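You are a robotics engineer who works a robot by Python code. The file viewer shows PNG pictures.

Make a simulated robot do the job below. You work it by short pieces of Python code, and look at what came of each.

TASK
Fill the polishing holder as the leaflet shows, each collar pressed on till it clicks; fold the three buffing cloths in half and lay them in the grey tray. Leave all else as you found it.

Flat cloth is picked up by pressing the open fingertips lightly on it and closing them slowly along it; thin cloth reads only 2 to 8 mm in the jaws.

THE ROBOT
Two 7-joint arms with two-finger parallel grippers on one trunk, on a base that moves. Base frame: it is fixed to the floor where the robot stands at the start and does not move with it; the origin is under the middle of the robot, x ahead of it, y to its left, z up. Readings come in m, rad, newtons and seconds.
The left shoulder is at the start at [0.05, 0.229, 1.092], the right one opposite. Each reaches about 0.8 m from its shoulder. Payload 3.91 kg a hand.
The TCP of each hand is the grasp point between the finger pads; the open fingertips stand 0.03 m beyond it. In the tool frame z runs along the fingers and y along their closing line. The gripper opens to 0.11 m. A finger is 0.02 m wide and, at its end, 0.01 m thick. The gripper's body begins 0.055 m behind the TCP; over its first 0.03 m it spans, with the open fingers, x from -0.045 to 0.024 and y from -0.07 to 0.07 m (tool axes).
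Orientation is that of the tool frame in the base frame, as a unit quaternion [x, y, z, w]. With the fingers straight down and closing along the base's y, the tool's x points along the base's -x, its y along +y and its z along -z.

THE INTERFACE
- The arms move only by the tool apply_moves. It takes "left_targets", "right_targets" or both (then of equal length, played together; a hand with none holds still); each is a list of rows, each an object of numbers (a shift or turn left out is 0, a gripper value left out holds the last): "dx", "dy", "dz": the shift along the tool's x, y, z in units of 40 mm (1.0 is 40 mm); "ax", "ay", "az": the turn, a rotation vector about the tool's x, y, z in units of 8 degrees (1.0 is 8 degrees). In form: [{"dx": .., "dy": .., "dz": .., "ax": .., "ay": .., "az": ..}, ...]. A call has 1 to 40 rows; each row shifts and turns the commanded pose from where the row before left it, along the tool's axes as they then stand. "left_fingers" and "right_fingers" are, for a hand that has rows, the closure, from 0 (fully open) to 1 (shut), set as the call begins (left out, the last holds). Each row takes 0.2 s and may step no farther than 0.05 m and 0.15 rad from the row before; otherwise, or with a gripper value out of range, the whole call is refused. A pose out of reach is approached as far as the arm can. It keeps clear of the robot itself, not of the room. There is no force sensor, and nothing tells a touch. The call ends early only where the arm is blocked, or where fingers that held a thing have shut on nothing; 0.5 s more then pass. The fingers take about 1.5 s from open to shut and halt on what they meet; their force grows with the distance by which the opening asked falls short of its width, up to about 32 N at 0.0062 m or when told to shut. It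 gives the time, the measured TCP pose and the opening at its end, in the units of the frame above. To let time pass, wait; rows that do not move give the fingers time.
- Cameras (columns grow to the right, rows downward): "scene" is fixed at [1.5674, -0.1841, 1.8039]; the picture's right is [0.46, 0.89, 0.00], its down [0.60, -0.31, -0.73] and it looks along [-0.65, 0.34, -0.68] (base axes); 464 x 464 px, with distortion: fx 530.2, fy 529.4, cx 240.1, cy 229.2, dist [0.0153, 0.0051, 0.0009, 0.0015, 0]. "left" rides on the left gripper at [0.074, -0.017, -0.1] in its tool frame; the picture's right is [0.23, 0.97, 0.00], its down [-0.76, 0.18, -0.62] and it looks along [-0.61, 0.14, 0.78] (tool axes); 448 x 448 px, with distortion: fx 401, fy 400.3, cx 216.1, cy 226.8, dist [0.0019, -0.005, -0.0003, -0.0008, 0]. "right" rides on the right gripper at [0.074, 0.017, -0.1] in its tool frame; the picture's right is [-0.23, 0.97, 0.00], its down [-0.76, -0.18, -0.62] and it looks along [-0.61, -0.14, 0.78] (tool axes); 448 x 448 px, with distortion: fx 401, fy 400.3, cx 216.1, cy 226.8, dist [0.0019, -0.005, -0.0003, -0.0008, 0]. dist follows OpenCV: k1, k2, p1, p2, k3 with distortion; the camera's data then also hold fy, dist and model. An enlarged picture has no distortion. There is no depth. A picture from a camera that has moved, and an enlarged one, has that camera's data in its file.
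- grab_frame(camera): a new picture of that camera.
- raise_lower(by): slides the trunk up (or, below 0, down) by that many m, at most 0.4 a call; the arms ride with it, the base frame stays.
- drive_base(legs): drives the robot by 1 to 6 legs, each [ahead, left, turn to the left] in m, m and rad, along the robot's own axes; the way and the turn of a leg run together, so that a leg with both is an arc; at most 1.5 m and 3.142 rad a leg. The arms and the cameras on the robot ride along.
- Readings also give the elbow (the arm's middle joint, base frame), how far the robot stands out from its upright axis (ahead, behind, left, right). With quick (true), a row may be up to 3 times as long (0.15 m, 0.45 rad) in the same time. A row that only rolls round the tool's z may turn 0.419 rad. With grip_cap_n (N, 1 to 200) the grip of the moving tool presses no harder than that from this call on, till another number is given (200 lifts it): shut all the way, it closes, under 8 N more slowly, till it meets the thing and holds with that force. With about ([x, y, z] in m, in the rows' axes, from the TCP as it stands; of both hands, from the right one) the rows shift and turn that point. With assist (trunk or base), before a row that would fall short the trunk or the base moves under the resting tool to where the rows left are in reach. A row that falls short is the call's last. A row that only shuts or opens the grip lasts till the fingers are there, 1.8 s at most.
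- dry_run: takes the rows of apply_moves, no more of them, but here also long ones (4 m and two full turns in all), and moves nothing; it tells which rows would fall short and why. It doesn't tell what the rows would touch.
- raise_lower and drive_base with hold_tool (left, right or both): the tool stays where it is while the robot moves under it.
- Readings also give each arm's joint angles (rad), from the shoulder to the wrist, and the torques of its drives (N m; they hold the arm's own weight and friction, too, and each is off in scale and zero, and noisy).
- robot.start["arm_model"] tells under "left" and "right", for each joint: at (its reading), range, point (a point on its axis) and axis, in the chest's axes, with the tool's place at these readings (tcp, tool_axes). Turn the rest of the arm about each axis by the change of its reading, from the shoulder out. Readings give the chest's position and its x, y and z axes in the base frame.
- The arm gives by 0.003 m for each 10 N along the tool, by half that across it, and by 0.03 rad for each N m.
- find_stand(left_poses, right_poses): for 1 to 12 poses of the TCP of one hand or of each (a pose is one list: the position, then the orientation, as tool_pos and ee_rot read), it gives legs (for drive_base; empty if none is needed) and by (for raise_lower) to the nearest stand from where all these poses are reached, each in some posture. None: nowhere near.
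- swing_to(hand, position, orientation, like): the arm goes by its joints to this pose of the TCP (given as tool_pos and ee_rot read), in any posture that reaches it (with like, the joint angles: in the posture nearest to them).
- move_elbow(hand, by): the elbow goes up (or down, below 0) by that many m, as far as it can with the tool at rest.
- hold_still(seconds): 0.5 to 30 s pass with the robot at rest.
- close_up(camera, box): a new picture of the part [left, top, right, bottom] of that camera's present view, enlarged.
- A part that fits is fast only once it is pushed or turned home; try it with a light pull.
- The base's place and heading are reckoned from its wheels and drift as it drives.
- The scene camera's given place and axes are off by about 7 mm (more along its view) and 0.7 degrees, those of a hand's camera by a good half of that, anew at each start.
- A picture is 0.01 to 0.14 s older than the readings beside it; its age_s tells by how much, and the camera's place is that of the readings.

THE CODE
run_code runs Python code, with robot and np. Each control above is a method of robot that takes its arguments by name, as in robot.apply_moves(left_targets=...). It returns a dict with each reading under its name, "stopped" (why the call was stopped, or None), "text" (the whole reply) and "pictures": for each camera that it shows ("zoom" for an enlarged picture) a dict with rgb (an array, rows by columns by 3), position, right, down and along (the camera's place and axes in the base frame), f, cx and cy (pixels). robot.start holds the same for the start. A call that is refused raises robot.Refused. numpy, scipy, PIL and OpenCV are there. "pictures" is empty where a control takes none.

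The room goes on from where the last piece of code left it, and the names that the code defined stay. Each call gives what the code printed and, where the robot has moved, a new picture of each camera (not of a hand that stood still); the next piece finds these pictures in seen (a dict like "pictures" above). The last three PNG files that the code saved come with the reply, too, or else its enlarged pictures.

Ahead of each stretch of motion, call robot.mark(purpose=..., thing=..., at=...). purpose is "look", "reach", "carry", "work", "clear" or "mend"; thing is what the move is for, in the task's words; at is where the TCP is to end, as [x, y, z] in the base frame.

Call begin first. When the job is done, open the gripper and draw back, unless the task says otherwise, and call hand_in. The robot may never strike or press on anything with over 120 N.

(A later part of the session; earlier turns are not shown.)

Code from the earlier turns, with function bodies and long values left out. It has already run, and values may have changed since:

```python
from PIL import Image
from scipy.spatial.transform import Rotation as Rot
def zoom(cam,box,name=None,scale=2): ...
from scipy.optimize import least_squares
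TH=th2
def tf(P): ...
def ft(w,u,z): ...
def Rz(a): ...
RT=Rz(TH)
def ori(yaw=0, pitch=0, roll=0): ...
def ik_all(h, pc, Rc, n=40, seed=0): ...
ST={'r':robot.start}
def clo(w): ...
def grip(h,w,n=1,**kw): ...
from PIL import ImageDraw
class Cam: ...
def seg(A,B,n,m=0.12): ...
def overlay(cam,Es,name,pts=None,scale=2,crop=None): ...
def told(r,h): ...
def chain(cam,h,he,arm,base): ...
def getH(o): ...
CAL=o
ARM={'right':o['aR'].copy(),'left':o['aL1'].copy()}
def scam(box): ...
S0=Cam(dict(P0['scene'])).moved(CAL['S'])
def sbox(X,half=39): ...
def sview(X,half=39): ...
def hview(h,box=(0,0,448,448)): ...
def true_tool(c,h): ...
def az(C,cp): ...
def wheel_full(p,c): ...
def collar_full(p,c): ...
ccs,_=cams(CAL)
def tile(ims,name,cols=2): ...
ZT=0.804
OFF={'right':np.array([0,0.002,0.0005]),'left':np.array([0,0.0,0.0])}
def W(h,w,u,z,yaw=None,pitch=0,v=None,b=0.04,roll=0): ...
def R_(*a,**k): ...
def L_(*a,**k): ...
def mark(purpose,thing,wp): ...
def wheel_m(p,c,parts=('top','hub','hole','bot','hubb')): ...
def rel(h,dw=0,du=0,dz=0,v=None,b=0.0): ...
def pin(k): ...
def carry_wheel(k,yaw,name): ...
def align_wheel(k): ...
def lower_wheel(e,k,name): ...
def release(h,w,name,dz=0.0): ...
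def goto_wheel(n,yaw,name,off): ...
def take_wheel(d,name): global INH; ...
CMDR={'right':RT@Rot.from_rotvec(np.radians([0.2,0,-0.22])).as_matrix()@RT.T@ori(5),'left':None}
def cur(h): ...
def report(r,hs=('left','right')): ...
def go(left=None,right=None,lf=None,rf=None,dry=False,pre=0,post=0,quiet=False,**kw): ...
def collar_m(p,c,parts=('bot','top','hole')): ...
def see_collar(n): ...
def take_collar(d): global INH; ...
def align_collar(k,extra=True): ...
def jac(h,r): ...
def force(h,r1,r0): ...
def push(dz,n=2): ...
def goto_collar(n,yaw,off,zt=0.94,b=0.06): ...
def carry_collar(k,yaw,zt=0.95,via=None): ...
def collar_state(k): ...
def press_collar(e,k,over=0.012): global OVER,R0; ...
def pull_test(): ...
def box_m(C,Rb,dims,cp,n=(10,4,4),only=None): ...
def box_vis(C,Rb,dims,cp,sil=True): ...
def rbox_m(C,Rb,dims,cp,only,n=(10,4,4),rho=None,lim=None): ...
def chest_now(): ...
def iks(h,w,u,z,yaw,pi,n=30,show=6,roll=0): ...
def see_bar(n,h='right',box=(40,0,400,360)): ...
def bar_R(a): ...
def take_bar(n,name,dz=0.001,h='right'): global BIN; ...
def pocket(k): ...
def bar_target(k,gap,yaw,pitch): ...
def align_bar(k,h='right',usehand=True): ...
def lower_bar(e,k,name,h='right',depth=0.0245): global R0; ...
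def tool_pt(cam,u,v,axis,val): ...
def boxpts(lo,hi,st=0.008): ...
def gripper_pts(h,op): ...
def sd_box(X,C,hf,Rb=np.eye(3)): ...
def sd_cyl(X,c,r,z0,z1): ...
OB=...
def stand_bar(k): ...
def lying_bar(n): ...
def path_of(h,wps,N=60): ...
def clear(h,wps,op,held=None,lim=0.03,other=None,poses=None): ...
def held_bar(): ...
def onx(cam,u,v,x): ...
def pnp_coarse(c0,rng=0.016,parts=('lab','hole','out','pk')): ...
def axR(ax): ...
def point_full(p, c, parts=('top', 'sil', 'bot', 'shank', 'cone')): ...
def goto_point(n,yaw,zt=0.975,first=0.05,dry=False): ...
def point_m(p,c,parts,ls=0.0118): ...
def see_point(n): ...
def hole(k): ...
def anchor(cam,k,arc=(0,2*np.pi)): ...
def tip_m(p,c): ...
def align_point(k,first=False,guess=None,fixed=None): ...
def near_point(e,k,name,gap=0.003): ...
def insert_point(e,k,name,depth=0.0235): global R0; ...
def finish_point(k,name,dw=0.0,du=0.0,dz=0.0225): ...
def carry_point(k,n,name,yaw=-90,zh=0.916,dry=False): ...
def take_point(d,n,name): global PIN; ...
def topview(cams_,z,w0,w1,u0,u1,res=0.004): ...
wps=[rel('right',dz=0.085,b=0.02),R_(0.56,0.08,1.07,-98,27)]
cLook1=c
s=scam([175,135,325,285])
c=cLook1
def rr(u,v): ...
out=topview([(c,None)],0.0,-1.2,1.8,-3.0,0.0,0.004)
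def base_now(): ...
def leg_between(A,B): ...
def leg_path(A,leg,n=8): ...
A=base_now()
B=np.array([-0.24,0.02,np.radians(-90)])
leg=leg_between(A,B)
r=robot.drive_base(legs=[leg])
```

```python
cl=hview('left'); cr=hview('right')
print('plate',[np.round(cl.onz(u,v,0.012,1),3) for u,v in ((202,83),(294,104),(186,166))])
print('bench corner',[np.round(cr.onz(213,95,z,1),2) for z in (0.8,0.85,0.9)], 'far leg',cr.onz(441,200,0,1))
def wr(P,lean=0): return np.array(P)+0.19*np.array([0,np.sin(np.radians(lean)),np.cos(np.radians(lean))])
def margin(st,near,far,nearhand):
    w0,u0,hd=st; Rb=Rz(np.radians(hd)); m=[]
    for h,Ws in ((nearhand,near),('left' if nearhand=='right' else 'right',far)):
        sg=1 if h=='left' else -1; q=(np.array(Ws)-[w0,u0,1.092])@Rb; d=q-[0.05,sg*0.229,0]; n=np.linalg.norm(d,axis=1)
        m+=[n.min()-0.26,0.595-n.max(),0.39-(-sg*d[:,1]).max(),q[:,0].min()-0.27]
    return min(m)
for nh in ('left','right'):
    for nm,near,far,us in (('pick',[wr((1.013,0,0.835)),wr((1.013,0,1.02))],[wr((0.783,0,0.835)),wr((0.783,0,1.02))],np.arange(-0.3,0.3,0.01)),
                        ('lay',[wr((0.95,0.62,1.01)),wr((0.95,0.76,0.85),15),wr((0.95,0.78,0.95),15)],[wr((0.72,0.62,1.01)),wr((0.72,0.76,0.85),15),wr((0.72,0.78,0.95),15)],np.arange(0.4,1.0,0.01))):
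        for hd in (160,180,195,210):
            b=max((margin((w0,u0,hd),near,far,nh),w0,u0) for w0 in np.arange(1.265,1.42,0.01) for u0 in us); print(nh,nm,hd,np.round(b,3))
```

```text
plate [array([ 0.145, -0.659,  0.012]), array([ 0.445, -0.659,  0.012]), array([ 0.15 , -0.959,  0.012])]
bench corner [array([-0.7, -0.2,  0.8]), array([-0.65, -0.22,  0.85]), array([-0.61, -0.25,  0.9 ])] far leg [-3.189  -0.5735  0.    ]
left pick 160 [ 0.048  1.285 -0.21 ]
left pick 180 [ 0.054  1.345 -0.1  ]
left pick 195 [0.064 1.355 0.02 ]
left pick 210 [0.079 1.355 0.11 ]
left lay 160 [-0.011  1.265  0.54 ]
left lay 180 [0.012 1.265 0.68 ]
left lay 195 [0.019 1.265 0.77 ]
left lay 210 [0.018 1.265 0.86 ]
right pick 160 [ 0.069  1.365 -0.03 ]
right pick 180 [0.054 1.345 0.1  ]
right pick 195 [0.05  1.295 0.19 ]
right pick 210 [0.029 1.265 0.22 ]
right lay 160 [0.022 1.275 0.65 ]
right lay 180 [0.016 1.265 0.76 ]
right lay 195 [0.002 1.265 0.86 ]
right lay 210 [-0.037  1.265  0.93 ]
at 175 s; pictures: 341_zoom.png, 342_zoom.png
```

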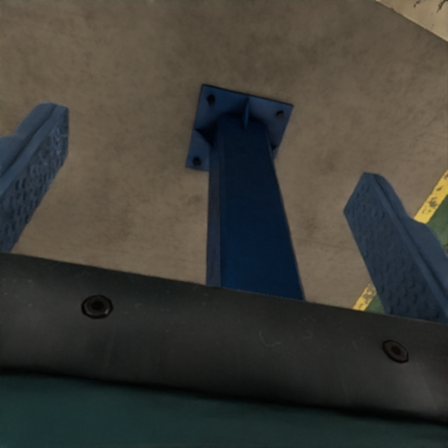

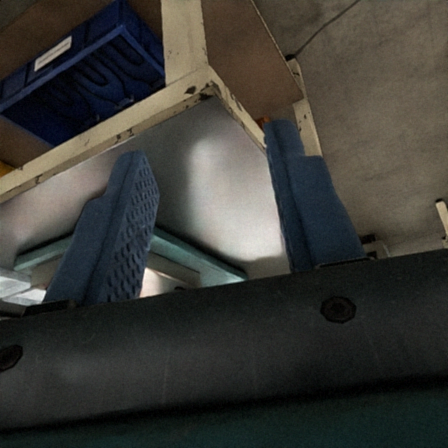

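```python
def rob(x,y,z,yaw=0,pitch=0,v=None,b=0.04):
    A=base_now(); P=np.r_[A[:2],0]+Rz(A[2])@np.array([x,y,z]); return (RT@P,ori(np.degrees(A[2])+yaw,pitch),v,b)
cpos,Rb=chest_now(); wl=rob(0.30,0.09,1.0)
sol=ik_all('left',Rb.T@(wl[0]-cpos),Rb.T@wl[1],60); sol=[s_ for s_ in sol if s_[0][5]<0]; sol.sort(key=lambda s:s[1][2])
for q,e_ in sol: print(np.round(q,2),np.round(e_,2))
```

```text
[ 1.45  0.51 -1.07  2.24  1.77 -1.98  1.75] [ 0.33  0.37 -0.02]
[ 1.45  0.51 -1.07  2.24  1.77 -1.98  1.75] [ 0.33  0.37 -0.02]
[ 1.45  0.51 -1.07  2.24  1.77 -1.98  1.75] [ 0.33  0.37 -0.02]
[ 1.45  0.51 -1.07  2.24  1.77 -1.98  1.75] [ 0.33  0.37 -0.02]
[ 1.45  0.51 -1.07  2.24  1.77 -1.98  1.75] [ 0.33  0.37 -0.02]
[ 1.45  0.51 -1.07  2.24  1.77 -1.98  1.75] [ 0.33  0.37 -0.02]
[ 1.45  0.51 -1.07  2.24  1.77 -1.98  1.75] [ 0.33  0.37 -0.02]
[ 1.5   0.53 -1.13  2.24  1.79 -1.93  1.74] [ 0.33  0.37 -0.01]
[ 1.91  0.62 -1.54  2.24  1.93 -1.58  1.63] [0.3  0.39 0.09]
[ 2.    0.62 -1.63  2.24  1.97 -1.51  1.6 ] [0.29 0.39 0.11]
[-1.12  2.52  1.5   2.24  1.97 -1.49  1.6 ] [0.29 0.39 0.11]
[ 2.42  0.52 -2.05  2.24  2.18 -1.17  1.42] [0.24 0.37 0.2 ]
[ 2.68  0.35 -2.31  2.24  2.43 -0.95  1.19] [0.19 0.32 0.26]
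at 175 s; pictures: none, as the robot has not moved
```

```python
mark('reach','buffing cloths',wl)
r=robot.swing_to(hand='left',position=[float(v) for v in wl[0]],orientation=[float(v) for v in Rot.from_matrix(wl[1]).as_quat()],like=[2.0,0.62,-1.63,2.24,1.97,-1.51,1.6]); report(r,('left',))
wr_=rob(0.53,-0.05,1.02,0,25)
go(right=[wr_],dry=True)
mark('reach','buffing cloths',wr_); r=go(right=[wr_],rf=0.07); print(r['stands out'])
c=hview('right'); Image.fromarray(c.img.astype(np.uint8)).resize((896,896),Image.BICUBIC).rotate(180).save('a.png')
```

```text
left wuz [-0.1449 -0.2709  1.0003] ypr [-90.57  -0.07   0.09] open 0.11 elbow [ 0.16 -0.27  1.19] q [ 1.97  0.62 -1.59  2.24  1.96 -1.53  1.61] tau [9.63, -0.83, 4.69, -2.6, 0.05, 0.15, 0.04]
t 179.8 chest [-0.2332  0.0292  1.0916]
18 every row is in reach
right miss mm [0.2 0.3 0.6]
right wuz [-0.2869 -0.4995  1.0206] ypr [-90.44  25.07   0.01] open 0.0698 elbow [-0.56 -0.29  1.22] q [ 2.02  0.35 -1.83  1.62 -1.57  1.31 -1.88] tau [15.25, 0.08, 6.19, -2.17, -0.24, -0.05, 0.12]
t 183.8 chest [-0.2332  0.0292  1.0918]
[0.55, 0.3, 0.44, 0.38]
at 184 s; pictures: scene, right, left, a.png
```

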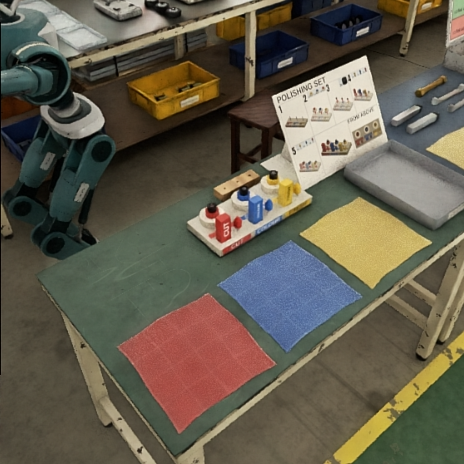

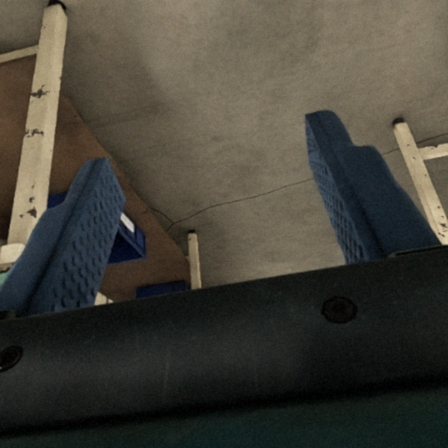

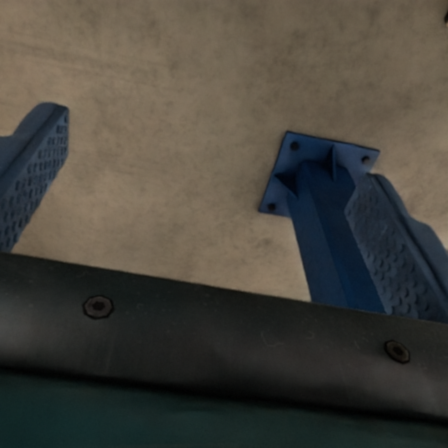

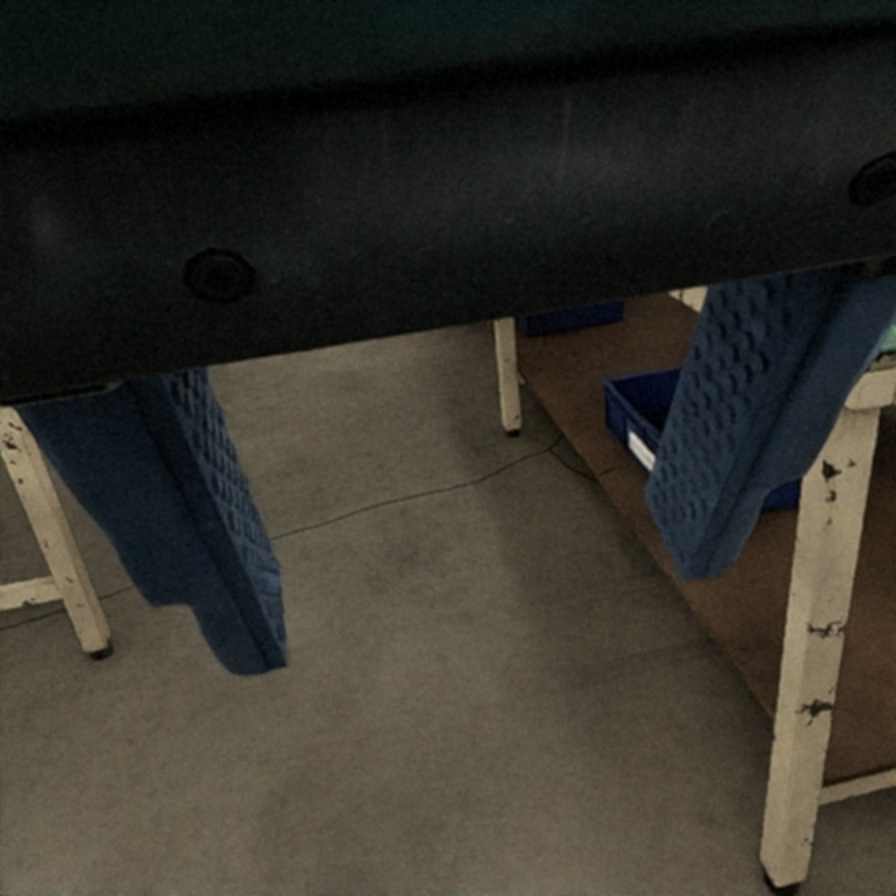

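```python
def drive(pts,purpose='reach',thing='buffing cloths',at=None,**kw):
    A=base_now(); legs=[]
    for w_,u_,hd in pts:
        th=A[2]+(np.radians(hd)-A[2]+np.pi)%(2*np.pi)-np.pi; B=np.array([w_,u_,th]); legs.append(leg_between(A,B)); A=B
    robot.mark(purpose=purpose,thing=thing,at=[float(v) for v in (ft(0.785,-0.157,1.0) if at is None else at)])
    r=robot.drive_base(legs=legs,**kw); report(r); A=base_now(); print('base',A[:2],np.degrees(A[2]),r['stands out']); CMDR['right']=None; CMDR['left']=None; return r
drive([(-0.32,-0.35,-90),(-0.32,-1.1,-90),(-0.24,-1.33,-45)])
cl=hview('left'); cr=hview('right')
tile([Image.fromarray(c.img.astype(np.uint8)).rotate(180) for c in (cl,cr)],'a.png')
```

```text
left wuz [ 0.0317 -1.475   0.9998] ypr [-45.53  -0.11  -0.03] open 0.11 elbow [ 0.24 -1.26  1.19] q [ 1.97  0.62 -1.59  2.24  1.96 -1.53  1.61] tau [10.12, -1.02, 4.71, -2.26, 0.03, 0.02, 0.09]
right wuz [ 0.0926 -1.7366  1.0202] ypr [-45.62  25.05   0.04] open 0.0698 elbow [-0.25 -1.78  1.22] q [ 2.02  0.35 -1.83  1.62 -1.57  1.31 -1.88] tau [14.97, 0.71, 6.17, -1.82, -0.35, -0.03, 0.09]
t 192.2 chest [-0.2432 -1.3244  1.0917]
base [-0.2441 -1.3198] -45.813237960943084 [0.55, 0.3, 0.44, 0.38]
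at 192 s; pictures: scene, right, left, a.png
```

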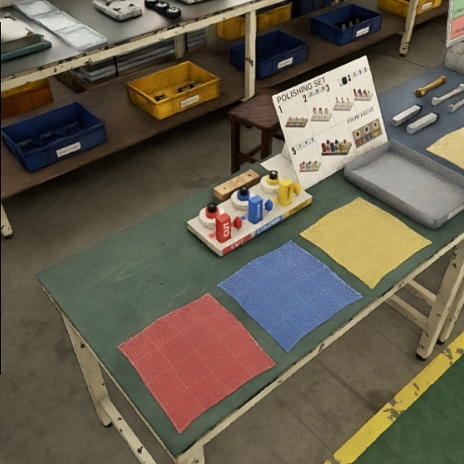

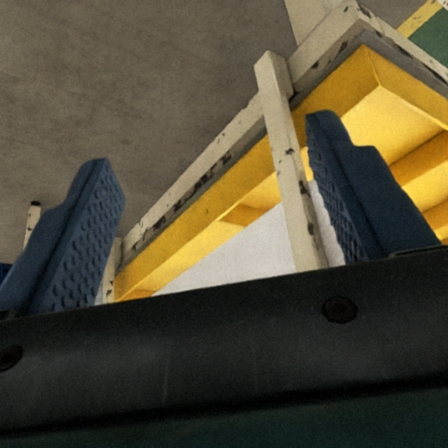

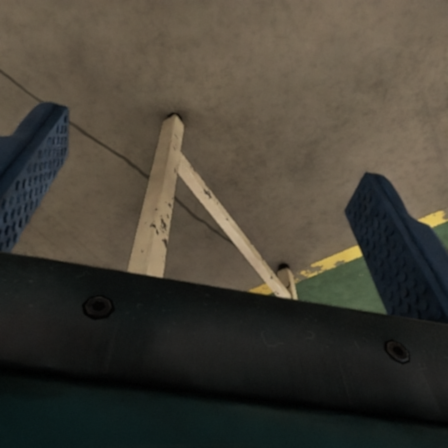

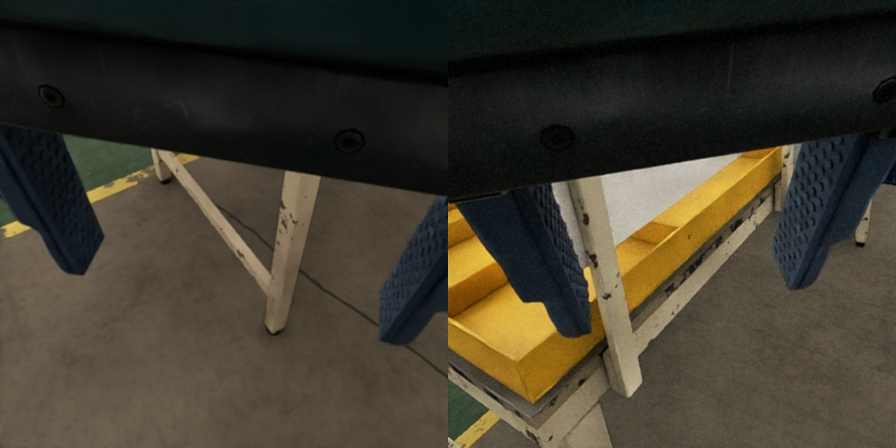

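```python
print('legs',cl.onz(174,117,0,1),cl.onz(283,267,0,1))
for z in (0.7,0.75,0.8): print(z,'corner',cr.onz(366,28,z,1),'post foot',cr.onz(268,55,z-0.06,1),'tray corner',cr.onz(381,86,z+0.05,1))
def sweep(pts,A=None):
    A=base_now() if A is None else A; r=ST['r']; Rb=Rz(A[2]); P={}
    for k in ('left_elbow','right_elbow','left_tool_pos','right_tool_pos'): P[k]=(Rb.T@(tf(np.array(r[k]))-np.r_[A[:2],0]))[:2]
    P['back']=np.array([-0.24,0]); P['lsh']=np.array([0.05,0.26]); P['rsh']=np.array([0.05,-0.26]); out={k:[] for k in P}
    for w_,u_,hd in pts:
        th=A[2]+(np.radians(hd)-A[2]+np.pi)%(2*np.pi)-np.pi; B=np.array([w_,u_,th])
        for s_ in leg_path(A,leg_between(A,B),40):
            for k in P: out[k].append(s_[:2]+Rz(s_[2])[:2,:2]@P[k])
        A=B
    for k,v in out.items():
        X=np.c_[np.array(v),np.zeros(len(v))]
        print(k,'pillar',round(sd_box(X,np.array([0.295,-0.81,0]),np.array([0.08,0.08,1])).min()-0.06,3),'next table',round(sd_box(X,np.array([0.67,-2.79,0]),np.array([0.40,1,1])).min()-0.06,3))
sweep([(-0.1,-1.39,0),(1.2,-1.39,0)])
```

```text
legs [ 0.3047 -1.7914  0.    ] [ 1.0146 -1.7872  0.    ]
0.7 corner [ 0.3672 -1.7821  0.7   ] post foot [ 0.3328 -1.8965  0.64  ] tray corner [ 0.4018 -1.805   0.75  ]
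0.75 corner [ 0.3237 -1.7646  0.75  ] post foot [ 0.2991 -1.8685  0.69  ] tray corner [ 0.3466 -1.7814  0.8   ]
0.8 corner [ 0.2803 -1.7472  0.8   ] post foot [ 0.2655 -1.8404  0.74  ] tray corner [ 0.2914 -1.7579  0.85  ]
left_elbow pillar 0.05 next table 0.47
right_elbow pillar 0.761 next table 0.019
left_tool_pos pillar 0.35 next table 0.329
right_tool_pos pillar 0.492 next table 0.063
back pillar 0.44 next table 0.34
lsh pillar 0.18 next table 0.6
rsh pillar 0.7 next table 0.08
at 192 s; pictures: none, as the robot has not moved
```

```python
wr_=rob(0.55,0.06,1.02,0,18)
mark('reach','buffing cloths',wr_); r=go(right=[wr_]); print(r['stands out'])
sweep([(-0.1,-1.395,0),(1.2,-1.395,0)])
drive([(-0.1,-1.395,0),(0.95,-1.395,0),(1.33,-1.22,50)])
cl=hview('left'); cr=hview('right')
tile([Image.fromarray(c.img.astype(np.uint8)).rotate(180) for c in (cl,cr)],'a.png')
```

```text
right miss mm [-0.5  0.4  0.4]
right wuz [ 0.1818 -1.672   1.0204] ypr [-45.81  17.88   0.02] open 0.0698 elbow [-0.15 -1.71  1.2 ] q [ 1.93 -0.03 -1.76  1.13 -1.44  1.42 -2.  ] tau [16.5, 1.66, 5.28, -2.2, -0.31, -0.17, 0.14]
t 193.6 chest [-0.2432 -1.3246  1.0917]
[0.57, 0.3, 0.44, 0.3]
left_elbow pillar 0.055 next table 0.47
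right_elbow pillar 0.649 next table 0.112
left_tool_pos pillar 0.356 next table 0.329
right_tool_pos pillar 0.392 next table 0.086
back pillar 0.445 next table 0.335
lsh pillar 0.185 next table 0.595
rsh pillar 0.705 next table 0.075
left wuz [ 1.427  -0.9625  1.0001] ypr [48.33 -0.16 -0.04] open 0.11 elbow [ 1.2  -0.77  1.19] q [ 1.97  0.62 -1.59  2.24  1.96 -1.53  1.61] tau [10.09, -1.27, 4.53, -2.2, 0.05, 0.02, 0.07]
right wuz [ 1.6131 -0.7989  1.0201] ypr [48.23 18.   -0.05] open 0.0698 elbow [ 1.67 -1.13  1.2 ] q [ 1.93 -0.03 -1.76  1.13 -1.44  1.42 -1.99] tau [16.45, 2.31, 4.78, -1.52, -0.22, -0.08, 0.09]
t 203.5 chest [ 1.2959 -1.2473  1.0915]
base [ 1.2962 -1.2461] 48.09454466099884 [0.57, 0.3, 0.44, 0.3]
at 203 s; pictures: scene, right, left, a.png
```

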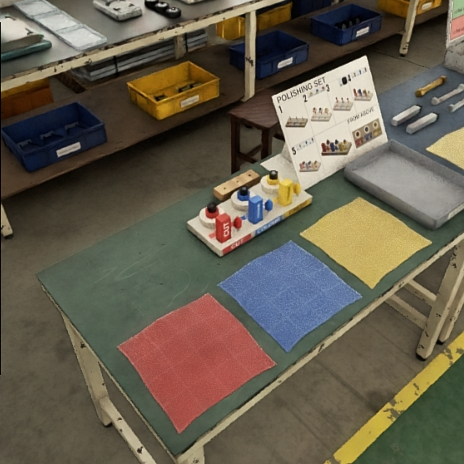

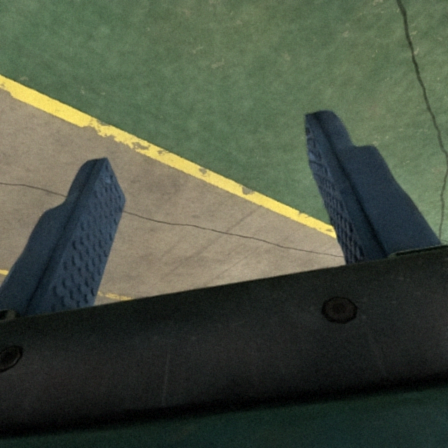

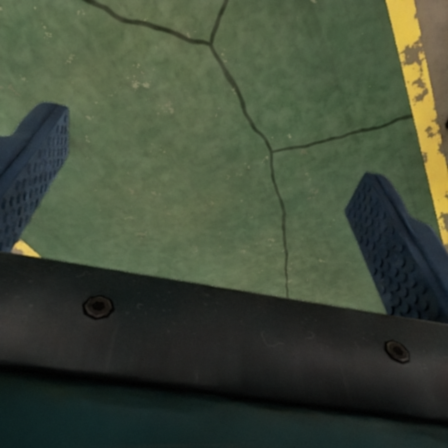

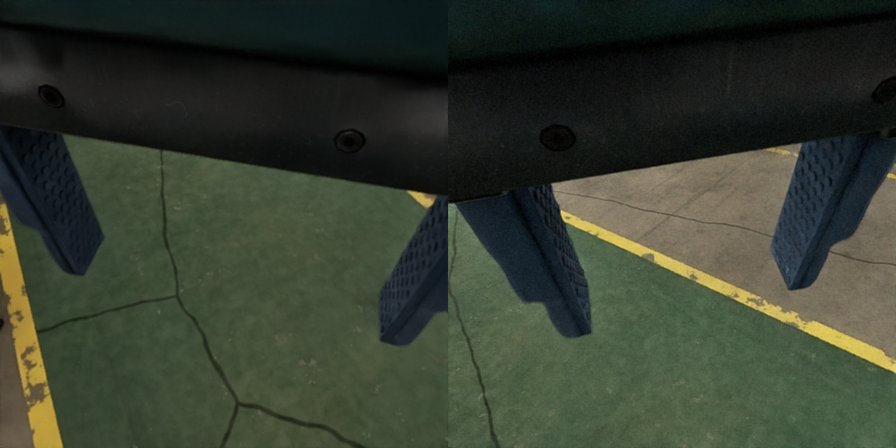

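```python
A_,B_=cl.onz(402,10,0,1),cl.onz(437,200,0,1); print(A_,B_,np.degrees(np.arctan2(*(B_-A_)[[1,0]])))
print([S0.onz(u,v,0,1) for u,v in ((345,445),(455,330))])
drive([(1.43,-0.7,105),(1.335,-0.10,180)])
cl=hview('left'); cr=hview('right')
tile([Image.fromarray(c.img.astype(np.uint8)).resize((896,896),Image.BICUBIC) for c in (cl,cr)],'a.png')
```

```text
[ 1.0795 -0.6439 -0.    ] [ 1.096  -0.0119  0.    ] 88.50967309645786
[array([1.0669, 0.3124, 0.    ]), array([1.0366, 1.0395, 0.    ])]
left wuz [ 1.0144 -0.1978  1.0001] ypr [-178.62   -0.1     0.13] open 0.11 elbow [ 1.03 -0.5   1.19] q [ 1.97  0.62 -1.59  2.24  1.96 -1.53  1.61] tau [10.11, -0.56, 4.73, -2.15, 0.09, 0.0, 0.08]
right wuz [ 0.7681 -0.1729  1.02  ] ypr [-178.81   17.99    0.12] open 0.0698 elbow [0.97 0.09 1.2 ] q [ 1.93 -0.03 -1.76  1.13 -1.44  1.42 -1.99] tau [16.21, 1.99, 5.46, -1.59, -0.15, -0.1, 0.09]
t 210.8 chest [ 1.3121 -0.0995  1.0917]
base [ 1.3136 -0.1011] -178.79674221080717 [0.57, 0.3, 0.44, 0.3]
at 211 s; pictures: scene, right, left, a.png
```

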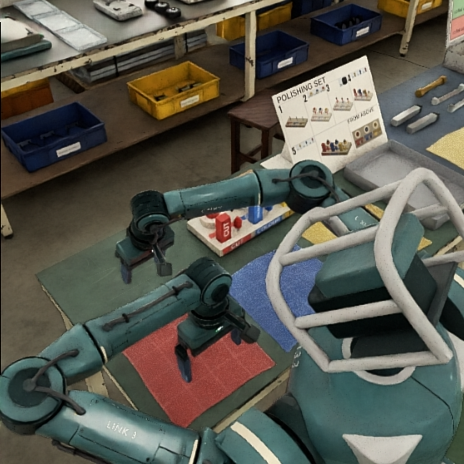

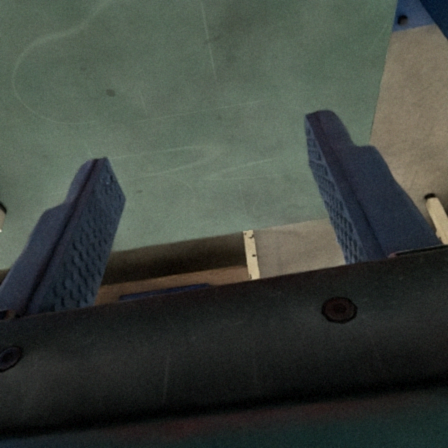

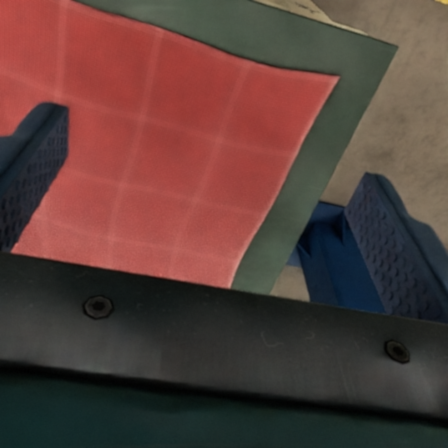

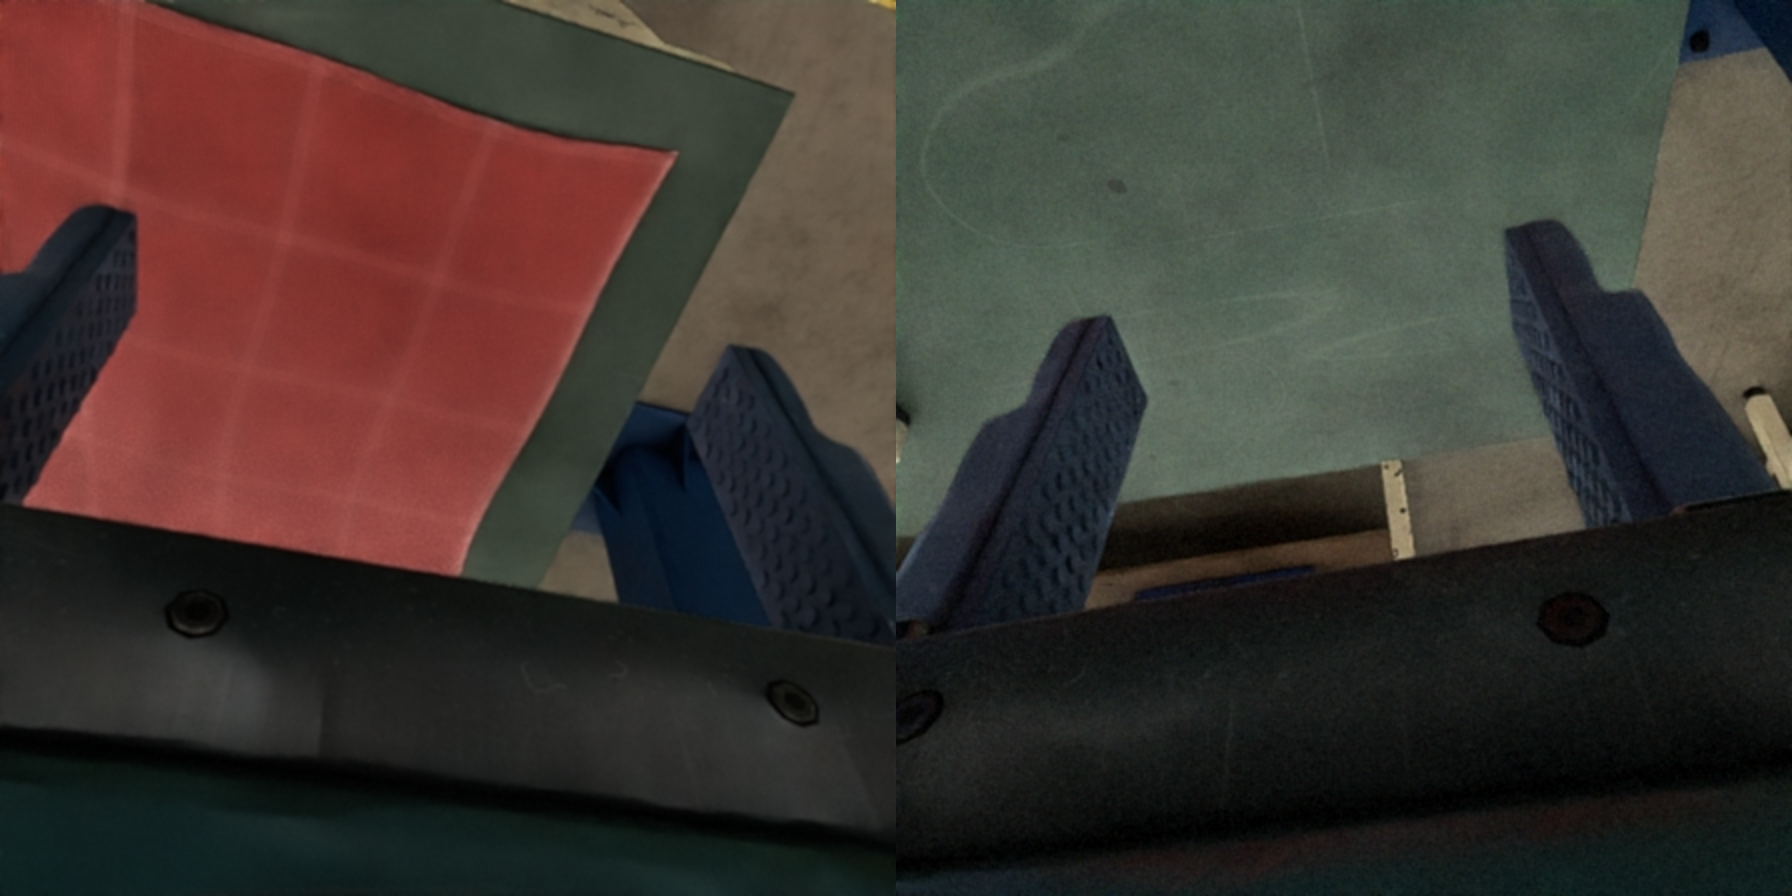

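```python
czc,czt=ccs['zc'],ccs['zt']
TC0=ccs['zs6'].onz(108,848,ZT); TC1=czc.onz(232,914,ZT); TC2=czt.onz(920,622,ZT); print(TC0,TC1,TC2)
CL={}
for n,pts,cam in (('r',[(41,553),(345,375),(569,611),(247,843)],czc),('b',[(374,350),(616,200),(855,388),(604,572)],czc),('y',[(80,644),(389,448),(765,683),(456,921)],czt)):
    CL[n]=np.array([cam.onz(u,v,ZT+0.002) for u,v in pts]); print(n,CL[n][:,:2].ravel(),CL[n].mean(0))
zL=Cam(zoom('left',(0,0,448,448))); zR=Cam(zoom('right',(0,0,448,448)))
ARM['left']=np.zeros(6); ARM['right']=np.zeros(6)
def res(b):
    cl=chain(zL,'left',CAL['heL'],ARM['left'],b)[0]; cr=chain(zR,'right',CAL['heR'],ARM['right'],b)[0]; r=[]
    r+=list((cl.onz(795,93,ZT)-TC1)[:2])+list((cl.onz(678,152,ZT+0.002)-CL['r'][3])[:2])
    r+=[cl.onz(510,0,ZT)[0]-TC1[0],cl.onz(540,585,ZT)[1]-TC1[1]]
    r+=[cr.onz(791,0,ZT)[1]-TC0[1],cr.onz(738,285,ZT)[1]-TC0[1],0.5*(cr.onz(229,502,ZT)[0]-TC0[0]),0.5*(cr.onz(644,437,ZT)[0]-TC0[0])]
    return np.array(r)
s_=least_squares(res,np.zeros(3),x_scale=0.01); BASE=s_.x; print(BASE,res(BASE))
C00=np.array([0.18,0.23,0])
def t2t(P): return Rz(BASE[2])@(np.array(P,float)-C00)+C00+np.r_[BASE[:2],0]
def inv_t(P): return Rz(-BASE[2])@(np.array(P,float)-C00-np.r_[BASE[:2],0])+C00
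def W(h,w,u,z,yaw=None,pitch=0,v=None,b=0.04,roll=0):
    return (RT@inv_t(np.array([w,u,z],float)-OFF[h]),None if yaw is None else ori(yaw-np.degrees(BASE[2]),pitch,roll),v,b)
def true_now(h): p,Rm=told(ST['r'],h); return t2t(p)+OFF[h],Rz(BASE[2])@Rm
def base_true(): A=base_now(); return np.r_[t2t([A[0],A[1],0])[:2],np.degrees(A[2]+BASE[2])]
OFF['left']=np.zeros(3); OFF['right']=np.zeros(3)
print(base_true(),true_now('left')[0],true_now('right')[0])
def gridimg(out,w0,u0,res,step=0.05):
    im=Image.fromarray(out); d=ImageDraw.Draw(im)
    for ww in np.arange(np.ceil(w0/step)*step,w0+out.shape[0]*res,step): y=(ww-w0)/res; d.line([0,y,8,y],fill=(255,255,255)); d.text((10,y-5),'%.2f'%ww,fill=(255,255,255))
    for uu in np.arange(np.ceil(u0/step)*step,u0+out.shape[1]*res,step): x_=(uu-u0)/res; d.line([x_,0,x_,8],fill=(255,255,255)); d.text((x_-10,10),'%.2f'%uu,fill=(255,255,255))
    return im
out=topview([(czt,None),(czc,None)],ZT+0.002,0.62,1.08,-0.35,0.9,0.0008); gridimg(out,0.62,-0.35,0.0008).save('a.png')
```

```text
[ 0.4319 -0.3236  0.804 ] [ 1.0534 -0.3238  0.804 ] [1.0538 0.6607 0.804 ]
r [ 0.7649 -0.279   0.7739 -0.0227  1.0326 -0.036   1.0249 -0.2926] [ 0.8991 -0.1576  0.806 ]
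b [0.7685 0.0094 0.7696 0.2657 1.0305 0.2585 1.0257 0.0031] [0.8986 0.1342 0.806 ]
y [0.77   0.2978 0.7684 0.555  1.028  0.5532 1.0287 0.2965] [0.8988 0.4256 0.806 ]
[-0.0043 -0.0227  0.0228] [ 0.0015  0.0004  0.0005  0.      0.0007 -0.0049  0.0033  0.0011 -0.003  -0.0024]
[   1.3165   -0.0978 -177.4896] [ 1.0196 -0.2014  1.0001] [ 0.7728 -0.1821  1.02  ]
at 211 s; pictures: a.png
```

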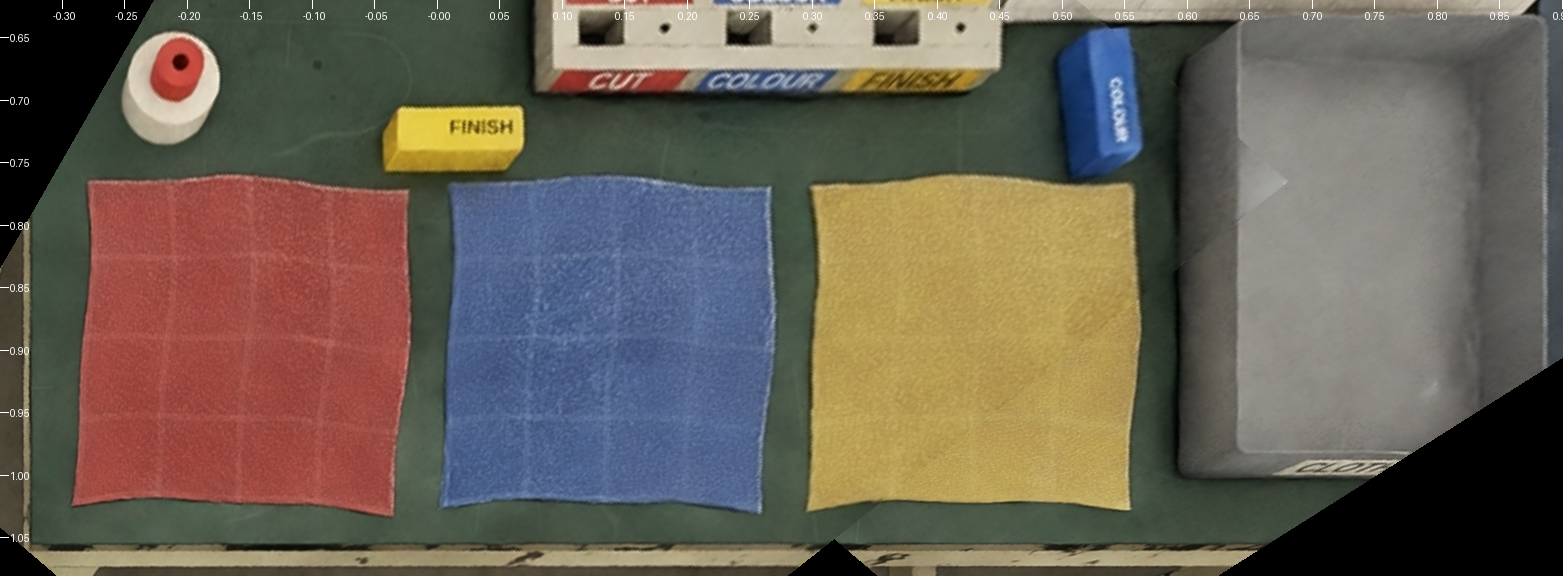

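```python
def midline(n,inset=0.021):
    C=CL[n]; A=(C[0]+C[1])/2; B=(C[2]+C[3])/2; t=(B-A)/np.linalg.norm(B-A); return A+t*inset,B-t*inset,np.degrees(np.arctan2(t[1],t[0]))+180
Pf,Pn,yawC=midline('r'); print(Pf,Pn,yawC)
OFF['right']=np.array([0,0,0.0015]); OFF['left']=np.array([0,0,0.0])
wl=[L_(Pn[0],Pn[1],0.90,yawC,b=0.04),L_(Pn[0],Pn[1],0.85,yawC,v=0.02)]
wr_=[R_(Pf[0],Pf[1],0.90,yawC,b=0.04),R_(Pf[0],Pf[1],0.85,yawC,v=0.02)]
go(left=wl,right=wr_,dry=True)
mark('reach','red buffing cloth',wr_[-1]); go(left=wl,right=wr_,lf=0.05,rf=0.05)
def both_views(name='a.png',box=(0,0,448,448),pts=None,scale=2):
    cl=hview('left',box); cr=hview('right',box); tile([overlay(c,[] if pts is None else [pts],None,scale=scale) for c in (cl,cr)],name); return cl,cr
C=CL['r']; pts=np.vstack([seg((C[0]+C[1])/2,(C[2]+C[3])/2,27,0)[0]]+[seg(C[i],C[(i+1)%4],14,0)[0] for i in range(4)])
cl,cr=both_views(pts=pts,box=(60,0,380,320))
```

```text
[ 0.7903 -0.1519  0.806 ] [ 1.0078 -0.1632  0.806 ] 177.03729392656268
8 every row is in reach
left miss mm [ 0.7 -0.1 -0.2]
right miss mm [ 0.6 -0.5 -0.2]
left wuz [ 1.0042 -0.1595  0.8498] ypr [175.74   0.02   0.23] open 0.05 elbow [ 0.98 -0.45  1.12] q [ 1.69  0.43 -1.86  2.18  1.52 -1.31  1.64] tau [10.78, -0.1, 5.22, 0.42, 0.04, 0.11, 0.12]
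right wuz [ 0.7869 -0.1437  0.8483] ypr [175.51   0.1   -0.24] open 0.0502 elbow [0.95 0.1  1.1 ] q [ 1.61  0.   -1.84  1.06 -1.4   1.36 -2.  ] tau [17.22, 0.29, 5.11, -0.68, -0.01, 0.01, 0.11]
t 212.7 chest [ 1.3127 -0.1004  1.0906]
at 213 s; pictures: scene, right, left, a.png
```

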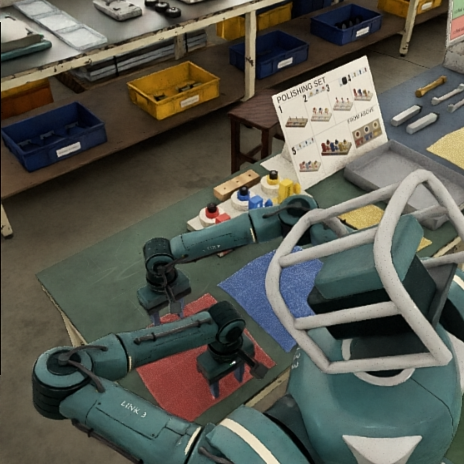

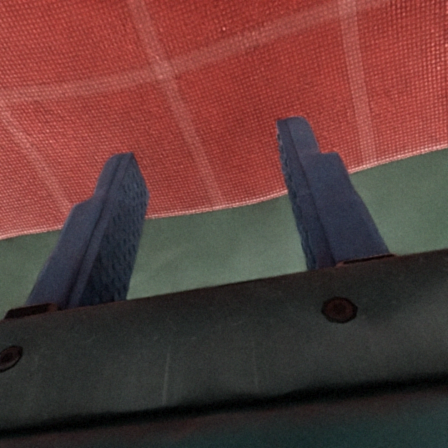

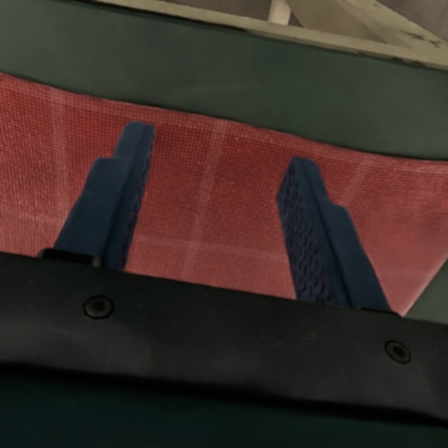

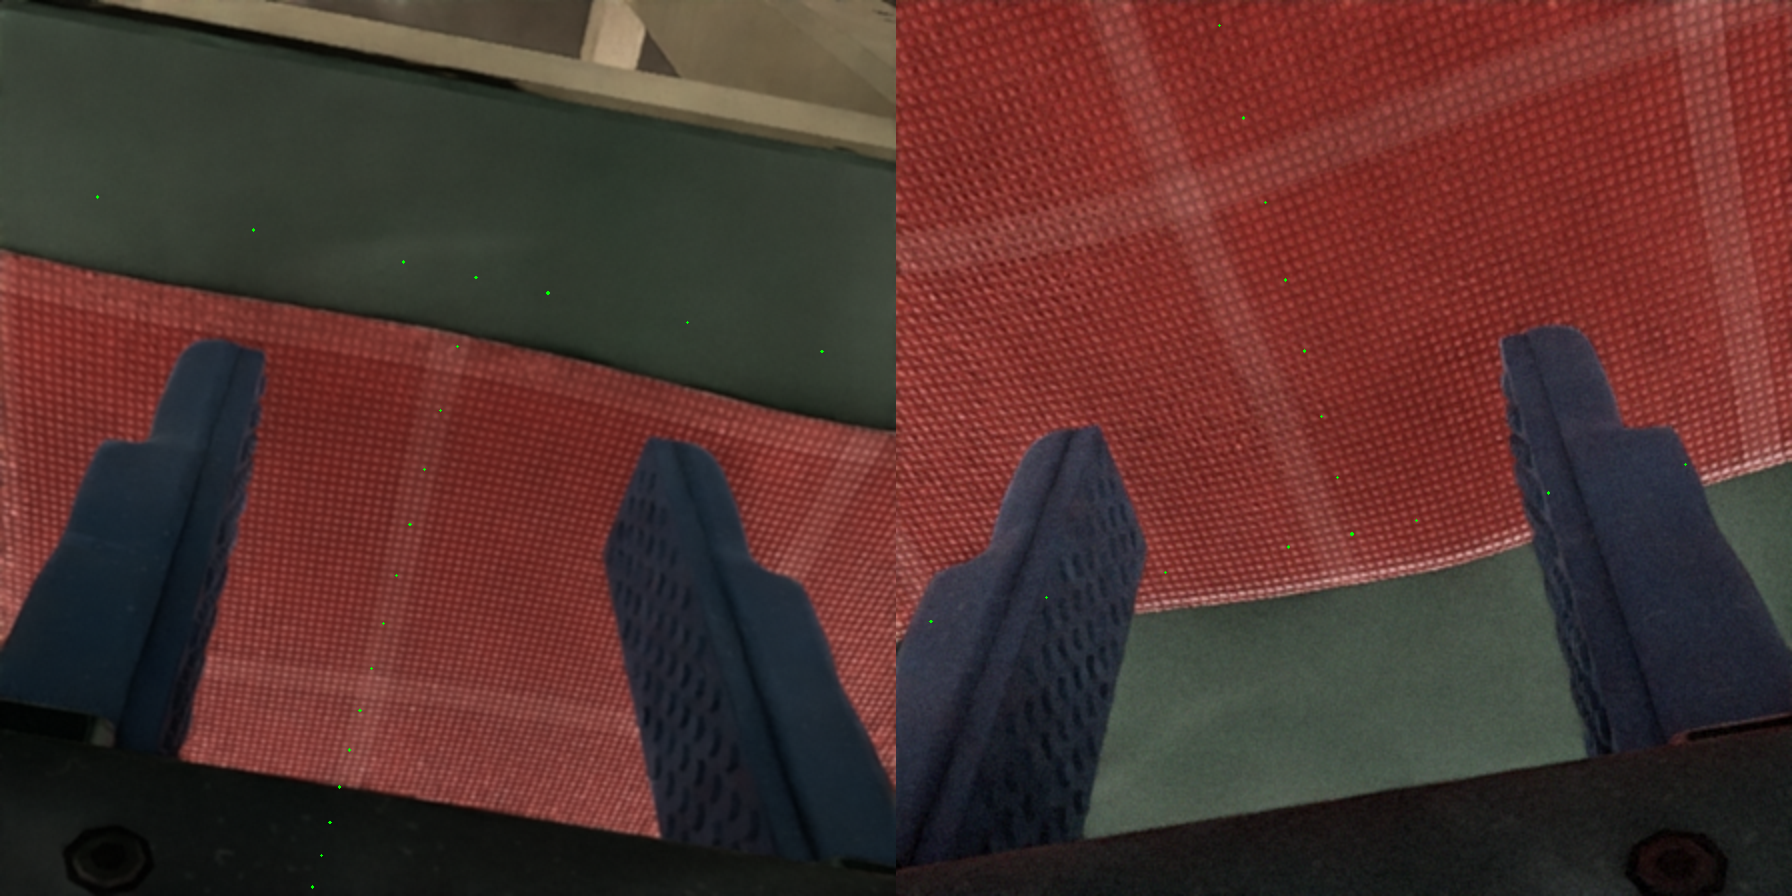

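```python
tl,Rl=true_tool(cl,'left'); tr,Rr=true_tool(cr,'right')
En=cl.onz(450,333,0.806); En2=cl.onz(366,690,0.806); Ef=cr.onz(1338-896,580,0.806); Ef2=cr.onz(1185-896,195,0.806)
print(tl,tr,'\nnear',En,En2,'\nfar',Ef,Ef2)
t=(En-Ef)/np.linalg.norm(En-Ef); print(np.linalg.norm(En-Ef),np.degrees(np.arctan2(t[1],t[0])))
dn=En-t*0.021-tl; df=Ef+t*0.021-tr; print(dn,df)
R0=ST['r']
wl=[rel('left',dn[0],dn[1],-0.006,v=0.006),rel('left',dn[0],dn[1],0.8365-0.8498,v=0.003)]
wr_=[rel('right',df[0],df[1],-0.006,v=0.006),rel('right',df[0],df[1],0.835-0.8483,v=0.003)]
mark('reach','red buffing cloth',wr_[-1]); r=go(left=wl,right=wr_)
print(force('left',r,R0),force('right',r,R0))
```

```text
[ 1.0081 -0.1634  0.8493] [ 0.791  -0.1515  0.8491] 
near [ 1.0206 -0.1623  0.806 ] [ 0.9539 -0.1605  0.806 ] 
far [ 0.7618 -0.1465  0.806 ] [ 0.8228 -0.1442  0.806 ]
0.2592766264960426 -3.4987344168247567
[-0.0085  0.0023 -0.0433] [-0.0083  0.0037 -0.0431]
left miss mm [ 0.1 -0.  -0.1]
right miss mm [-0.5  0.6  0.4]
left wuz [ 0.9958 -0.1572  0.8364] ypr [175.74   0.03   0.34] open 0.05 elbow [ 0.98 -0.45  1.11] q [ 1.66  0.42 -1.88  2.14  1.49 -1.3   1.62] tau [10.78, -0.19, 4.91, 0.02, -0.06, 0.16, 0.04]
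right wuz [ 0.7781 -0.1393  0.8354] ypr [175.51   0.1   -0.24] open 0.0502 elbow [0.95 0.1  1.09] q [ 1.58 -0.01 -1.85  1.01 -1.41  1.35 -2.04] tau [17.44, 0.04, 5.12, -0.55, 0.09, 0.08, 0.09]
t 214.2 chest [ 1.3128 -0.1003  1.0905]
[-0.6224  0.314  -1.412 ] [0.6359 0.0457 0.4705]
at 214 s; pictures: scene, right, left
```

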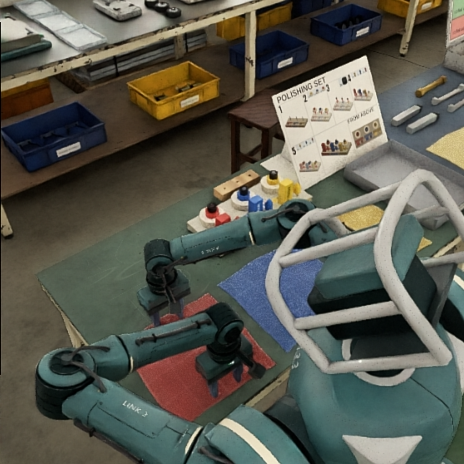

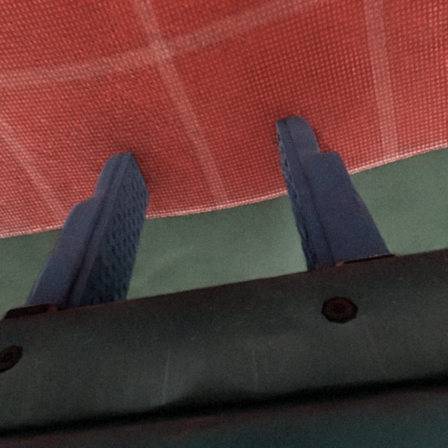

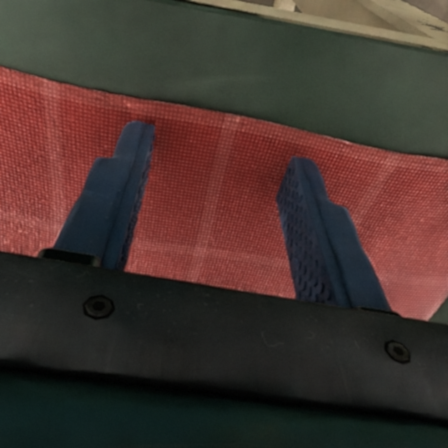

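```python
def touch(name,target=0.0014,step=0.002,nmax=5):
    z0={h:ST['r'][h+'_tool_pos'][2] for h in ('left','right')}; cmd={h:0.0 for h in z0}; R0=ST['r']; df={h:0.0 for h in z0}
    for i in range(nmax):
        st={h:(step if df[h]<0.0007 else max(0.0,target-df[h])) for h in z0}
        if all(v<0.0004 for v in st.values()): break
        r=robot.apply_moves(**{h+'_targets':[{'dz':st[h]/0.04}] for h in z0}); ST['r']=r
        for h in z0: cmd[h]+=st[h]; df[h]=cmd[h]-(z0[h]-r[h+'_tool_pos'][2])
        print({h:(r[h+'_tool_pos'][2],round(df[h]*1000,1),round(force(h,r,R0)[2],1)) for h in z0})
    return df
mark('work','red buffing cloth',rel('right',dz=-0.002))
df=touch('red')
```

```text
{'left': (0.8348, 0.4, np.float64(0.5)), 'right': (0.8346, 1.2, np.float64(-4.0))}
{'left': (0.8328, 0.4, np.float64(0.9)), 'right': (0.8347, 1.5, np.float64(-3.5))}
{'left': (0.8323, 1.9, np.float64(-4.4)), 'right': (0.8347, 1.5, np.float64(-2.9))}
at 216 s; pictures: scene, left
```

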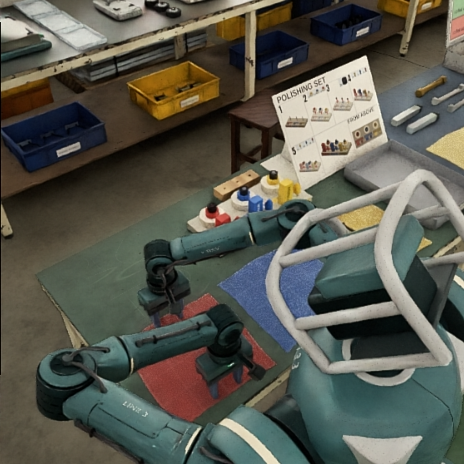

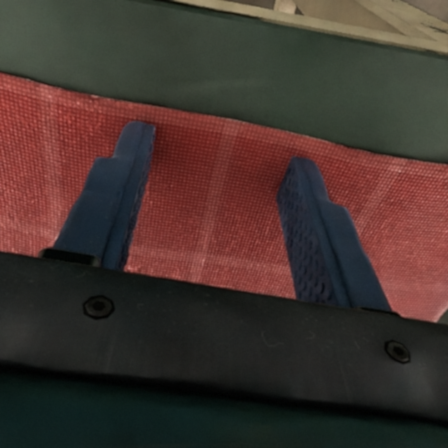

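```python
def fingers(lw,rw,n=1,**kw):
    r=robot.apply_moves(left_targets=[{'dx':0.0}]*n,right_targets=[{'dx':0.0}]*n,left_fingers=clo(lw),right_fingers=clo(rw),**kw); ST['r']=r
    print(r['clock'],r['stopped'],'open',r['left_opening'],r['right_opening'],'z',r['left_tool_pos'][2],r['right_tool_pos'][2]); return r
mark('work','red buffing cloth',rel('right'))
fingers(0,0,n=6,grip_cap_n=7)
cl,cr=both_views(box=(60,0,380,320),scale=1)
```

```text
220.4 None open 0.0027 0.0029 z 0.8322 0.8344
at 220 s; pictures: scene, right, left, a.png
```

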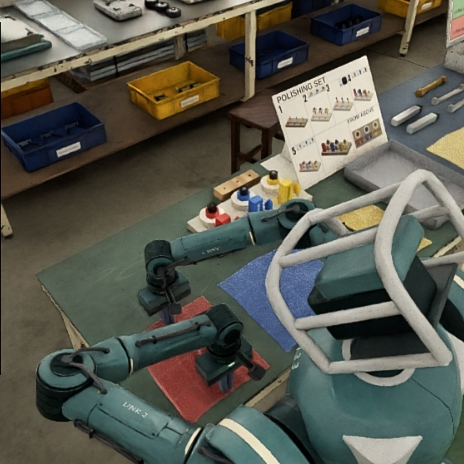

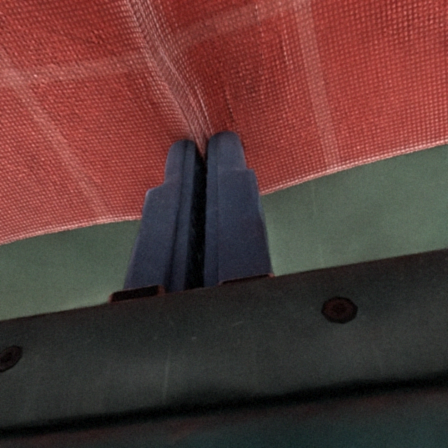

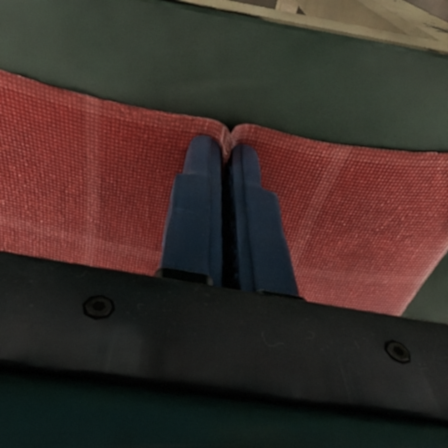

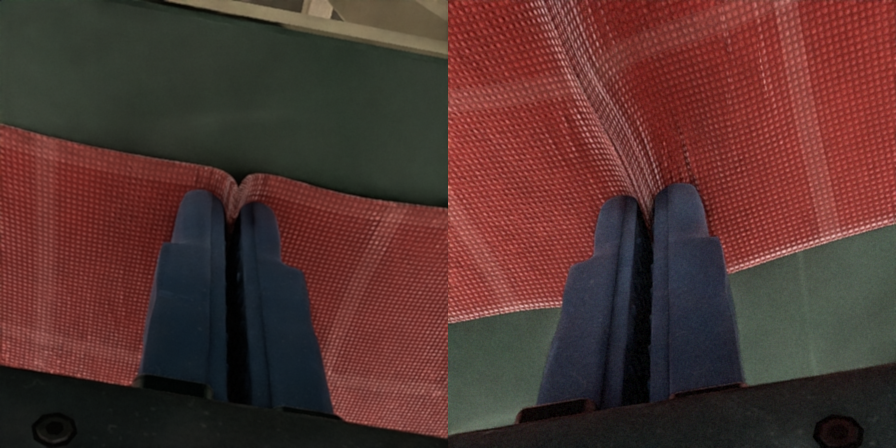

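```python
def lift(name,dz=0.172):
    wl=[rel('left',dz=0.02,v=0.008),rel('left',dz=dz+0.002,v=0.018)]; wr_=[rel('right',dz=0.02,v=0.008),rel('right',dz=dz,v=0.018)]
    mark('work',name,wr_[-1]); return go(left=wl,right=wr_,lf=0,rf=0,grip_cap_n=25,pre=1,post=2)
r=lift('red buffing cloth')
s=scam([110,220,290,400]); cl,cr=hview('left'),hview('right')
tile([overlay(c,[],None,scale=1) for c in (s,cl,cr)],'a.png',3)
```

```text
left miss mm [ 0.6 -1.  -1.5]
right miss mm [-0.2 -0.1 -1.5]
left wuz [ 0.9962 -0.1577  1.0047] ypr [175.62  -0.22   0.13] open 0.0023 elbow [ 1.   -0.46  1.19] q [ 1.93  0.47 -1.57  2.1   1.94 -1.55  1.53] tau [10.1, -0.48, 4.96, -2.06, 0.01, 0.06, 0.1]
right wuz [ 0.7788 -0.14    1.0049] ypr [175.51   0.08  -0.47] open 0.0023 elbow [0.96 0.1  1.18] q [ 1.85 -0.01 -1.71  0.96 -1.26  1.62 -2.08] tau [17.76, 1.57, 5.04, -1.06, 0.07, 0.12, 0.09]
t 223.6 chest [ 1.3124 -0.1006  1.0923]
at 224 s; pictures: scene, right, left, a.png
```

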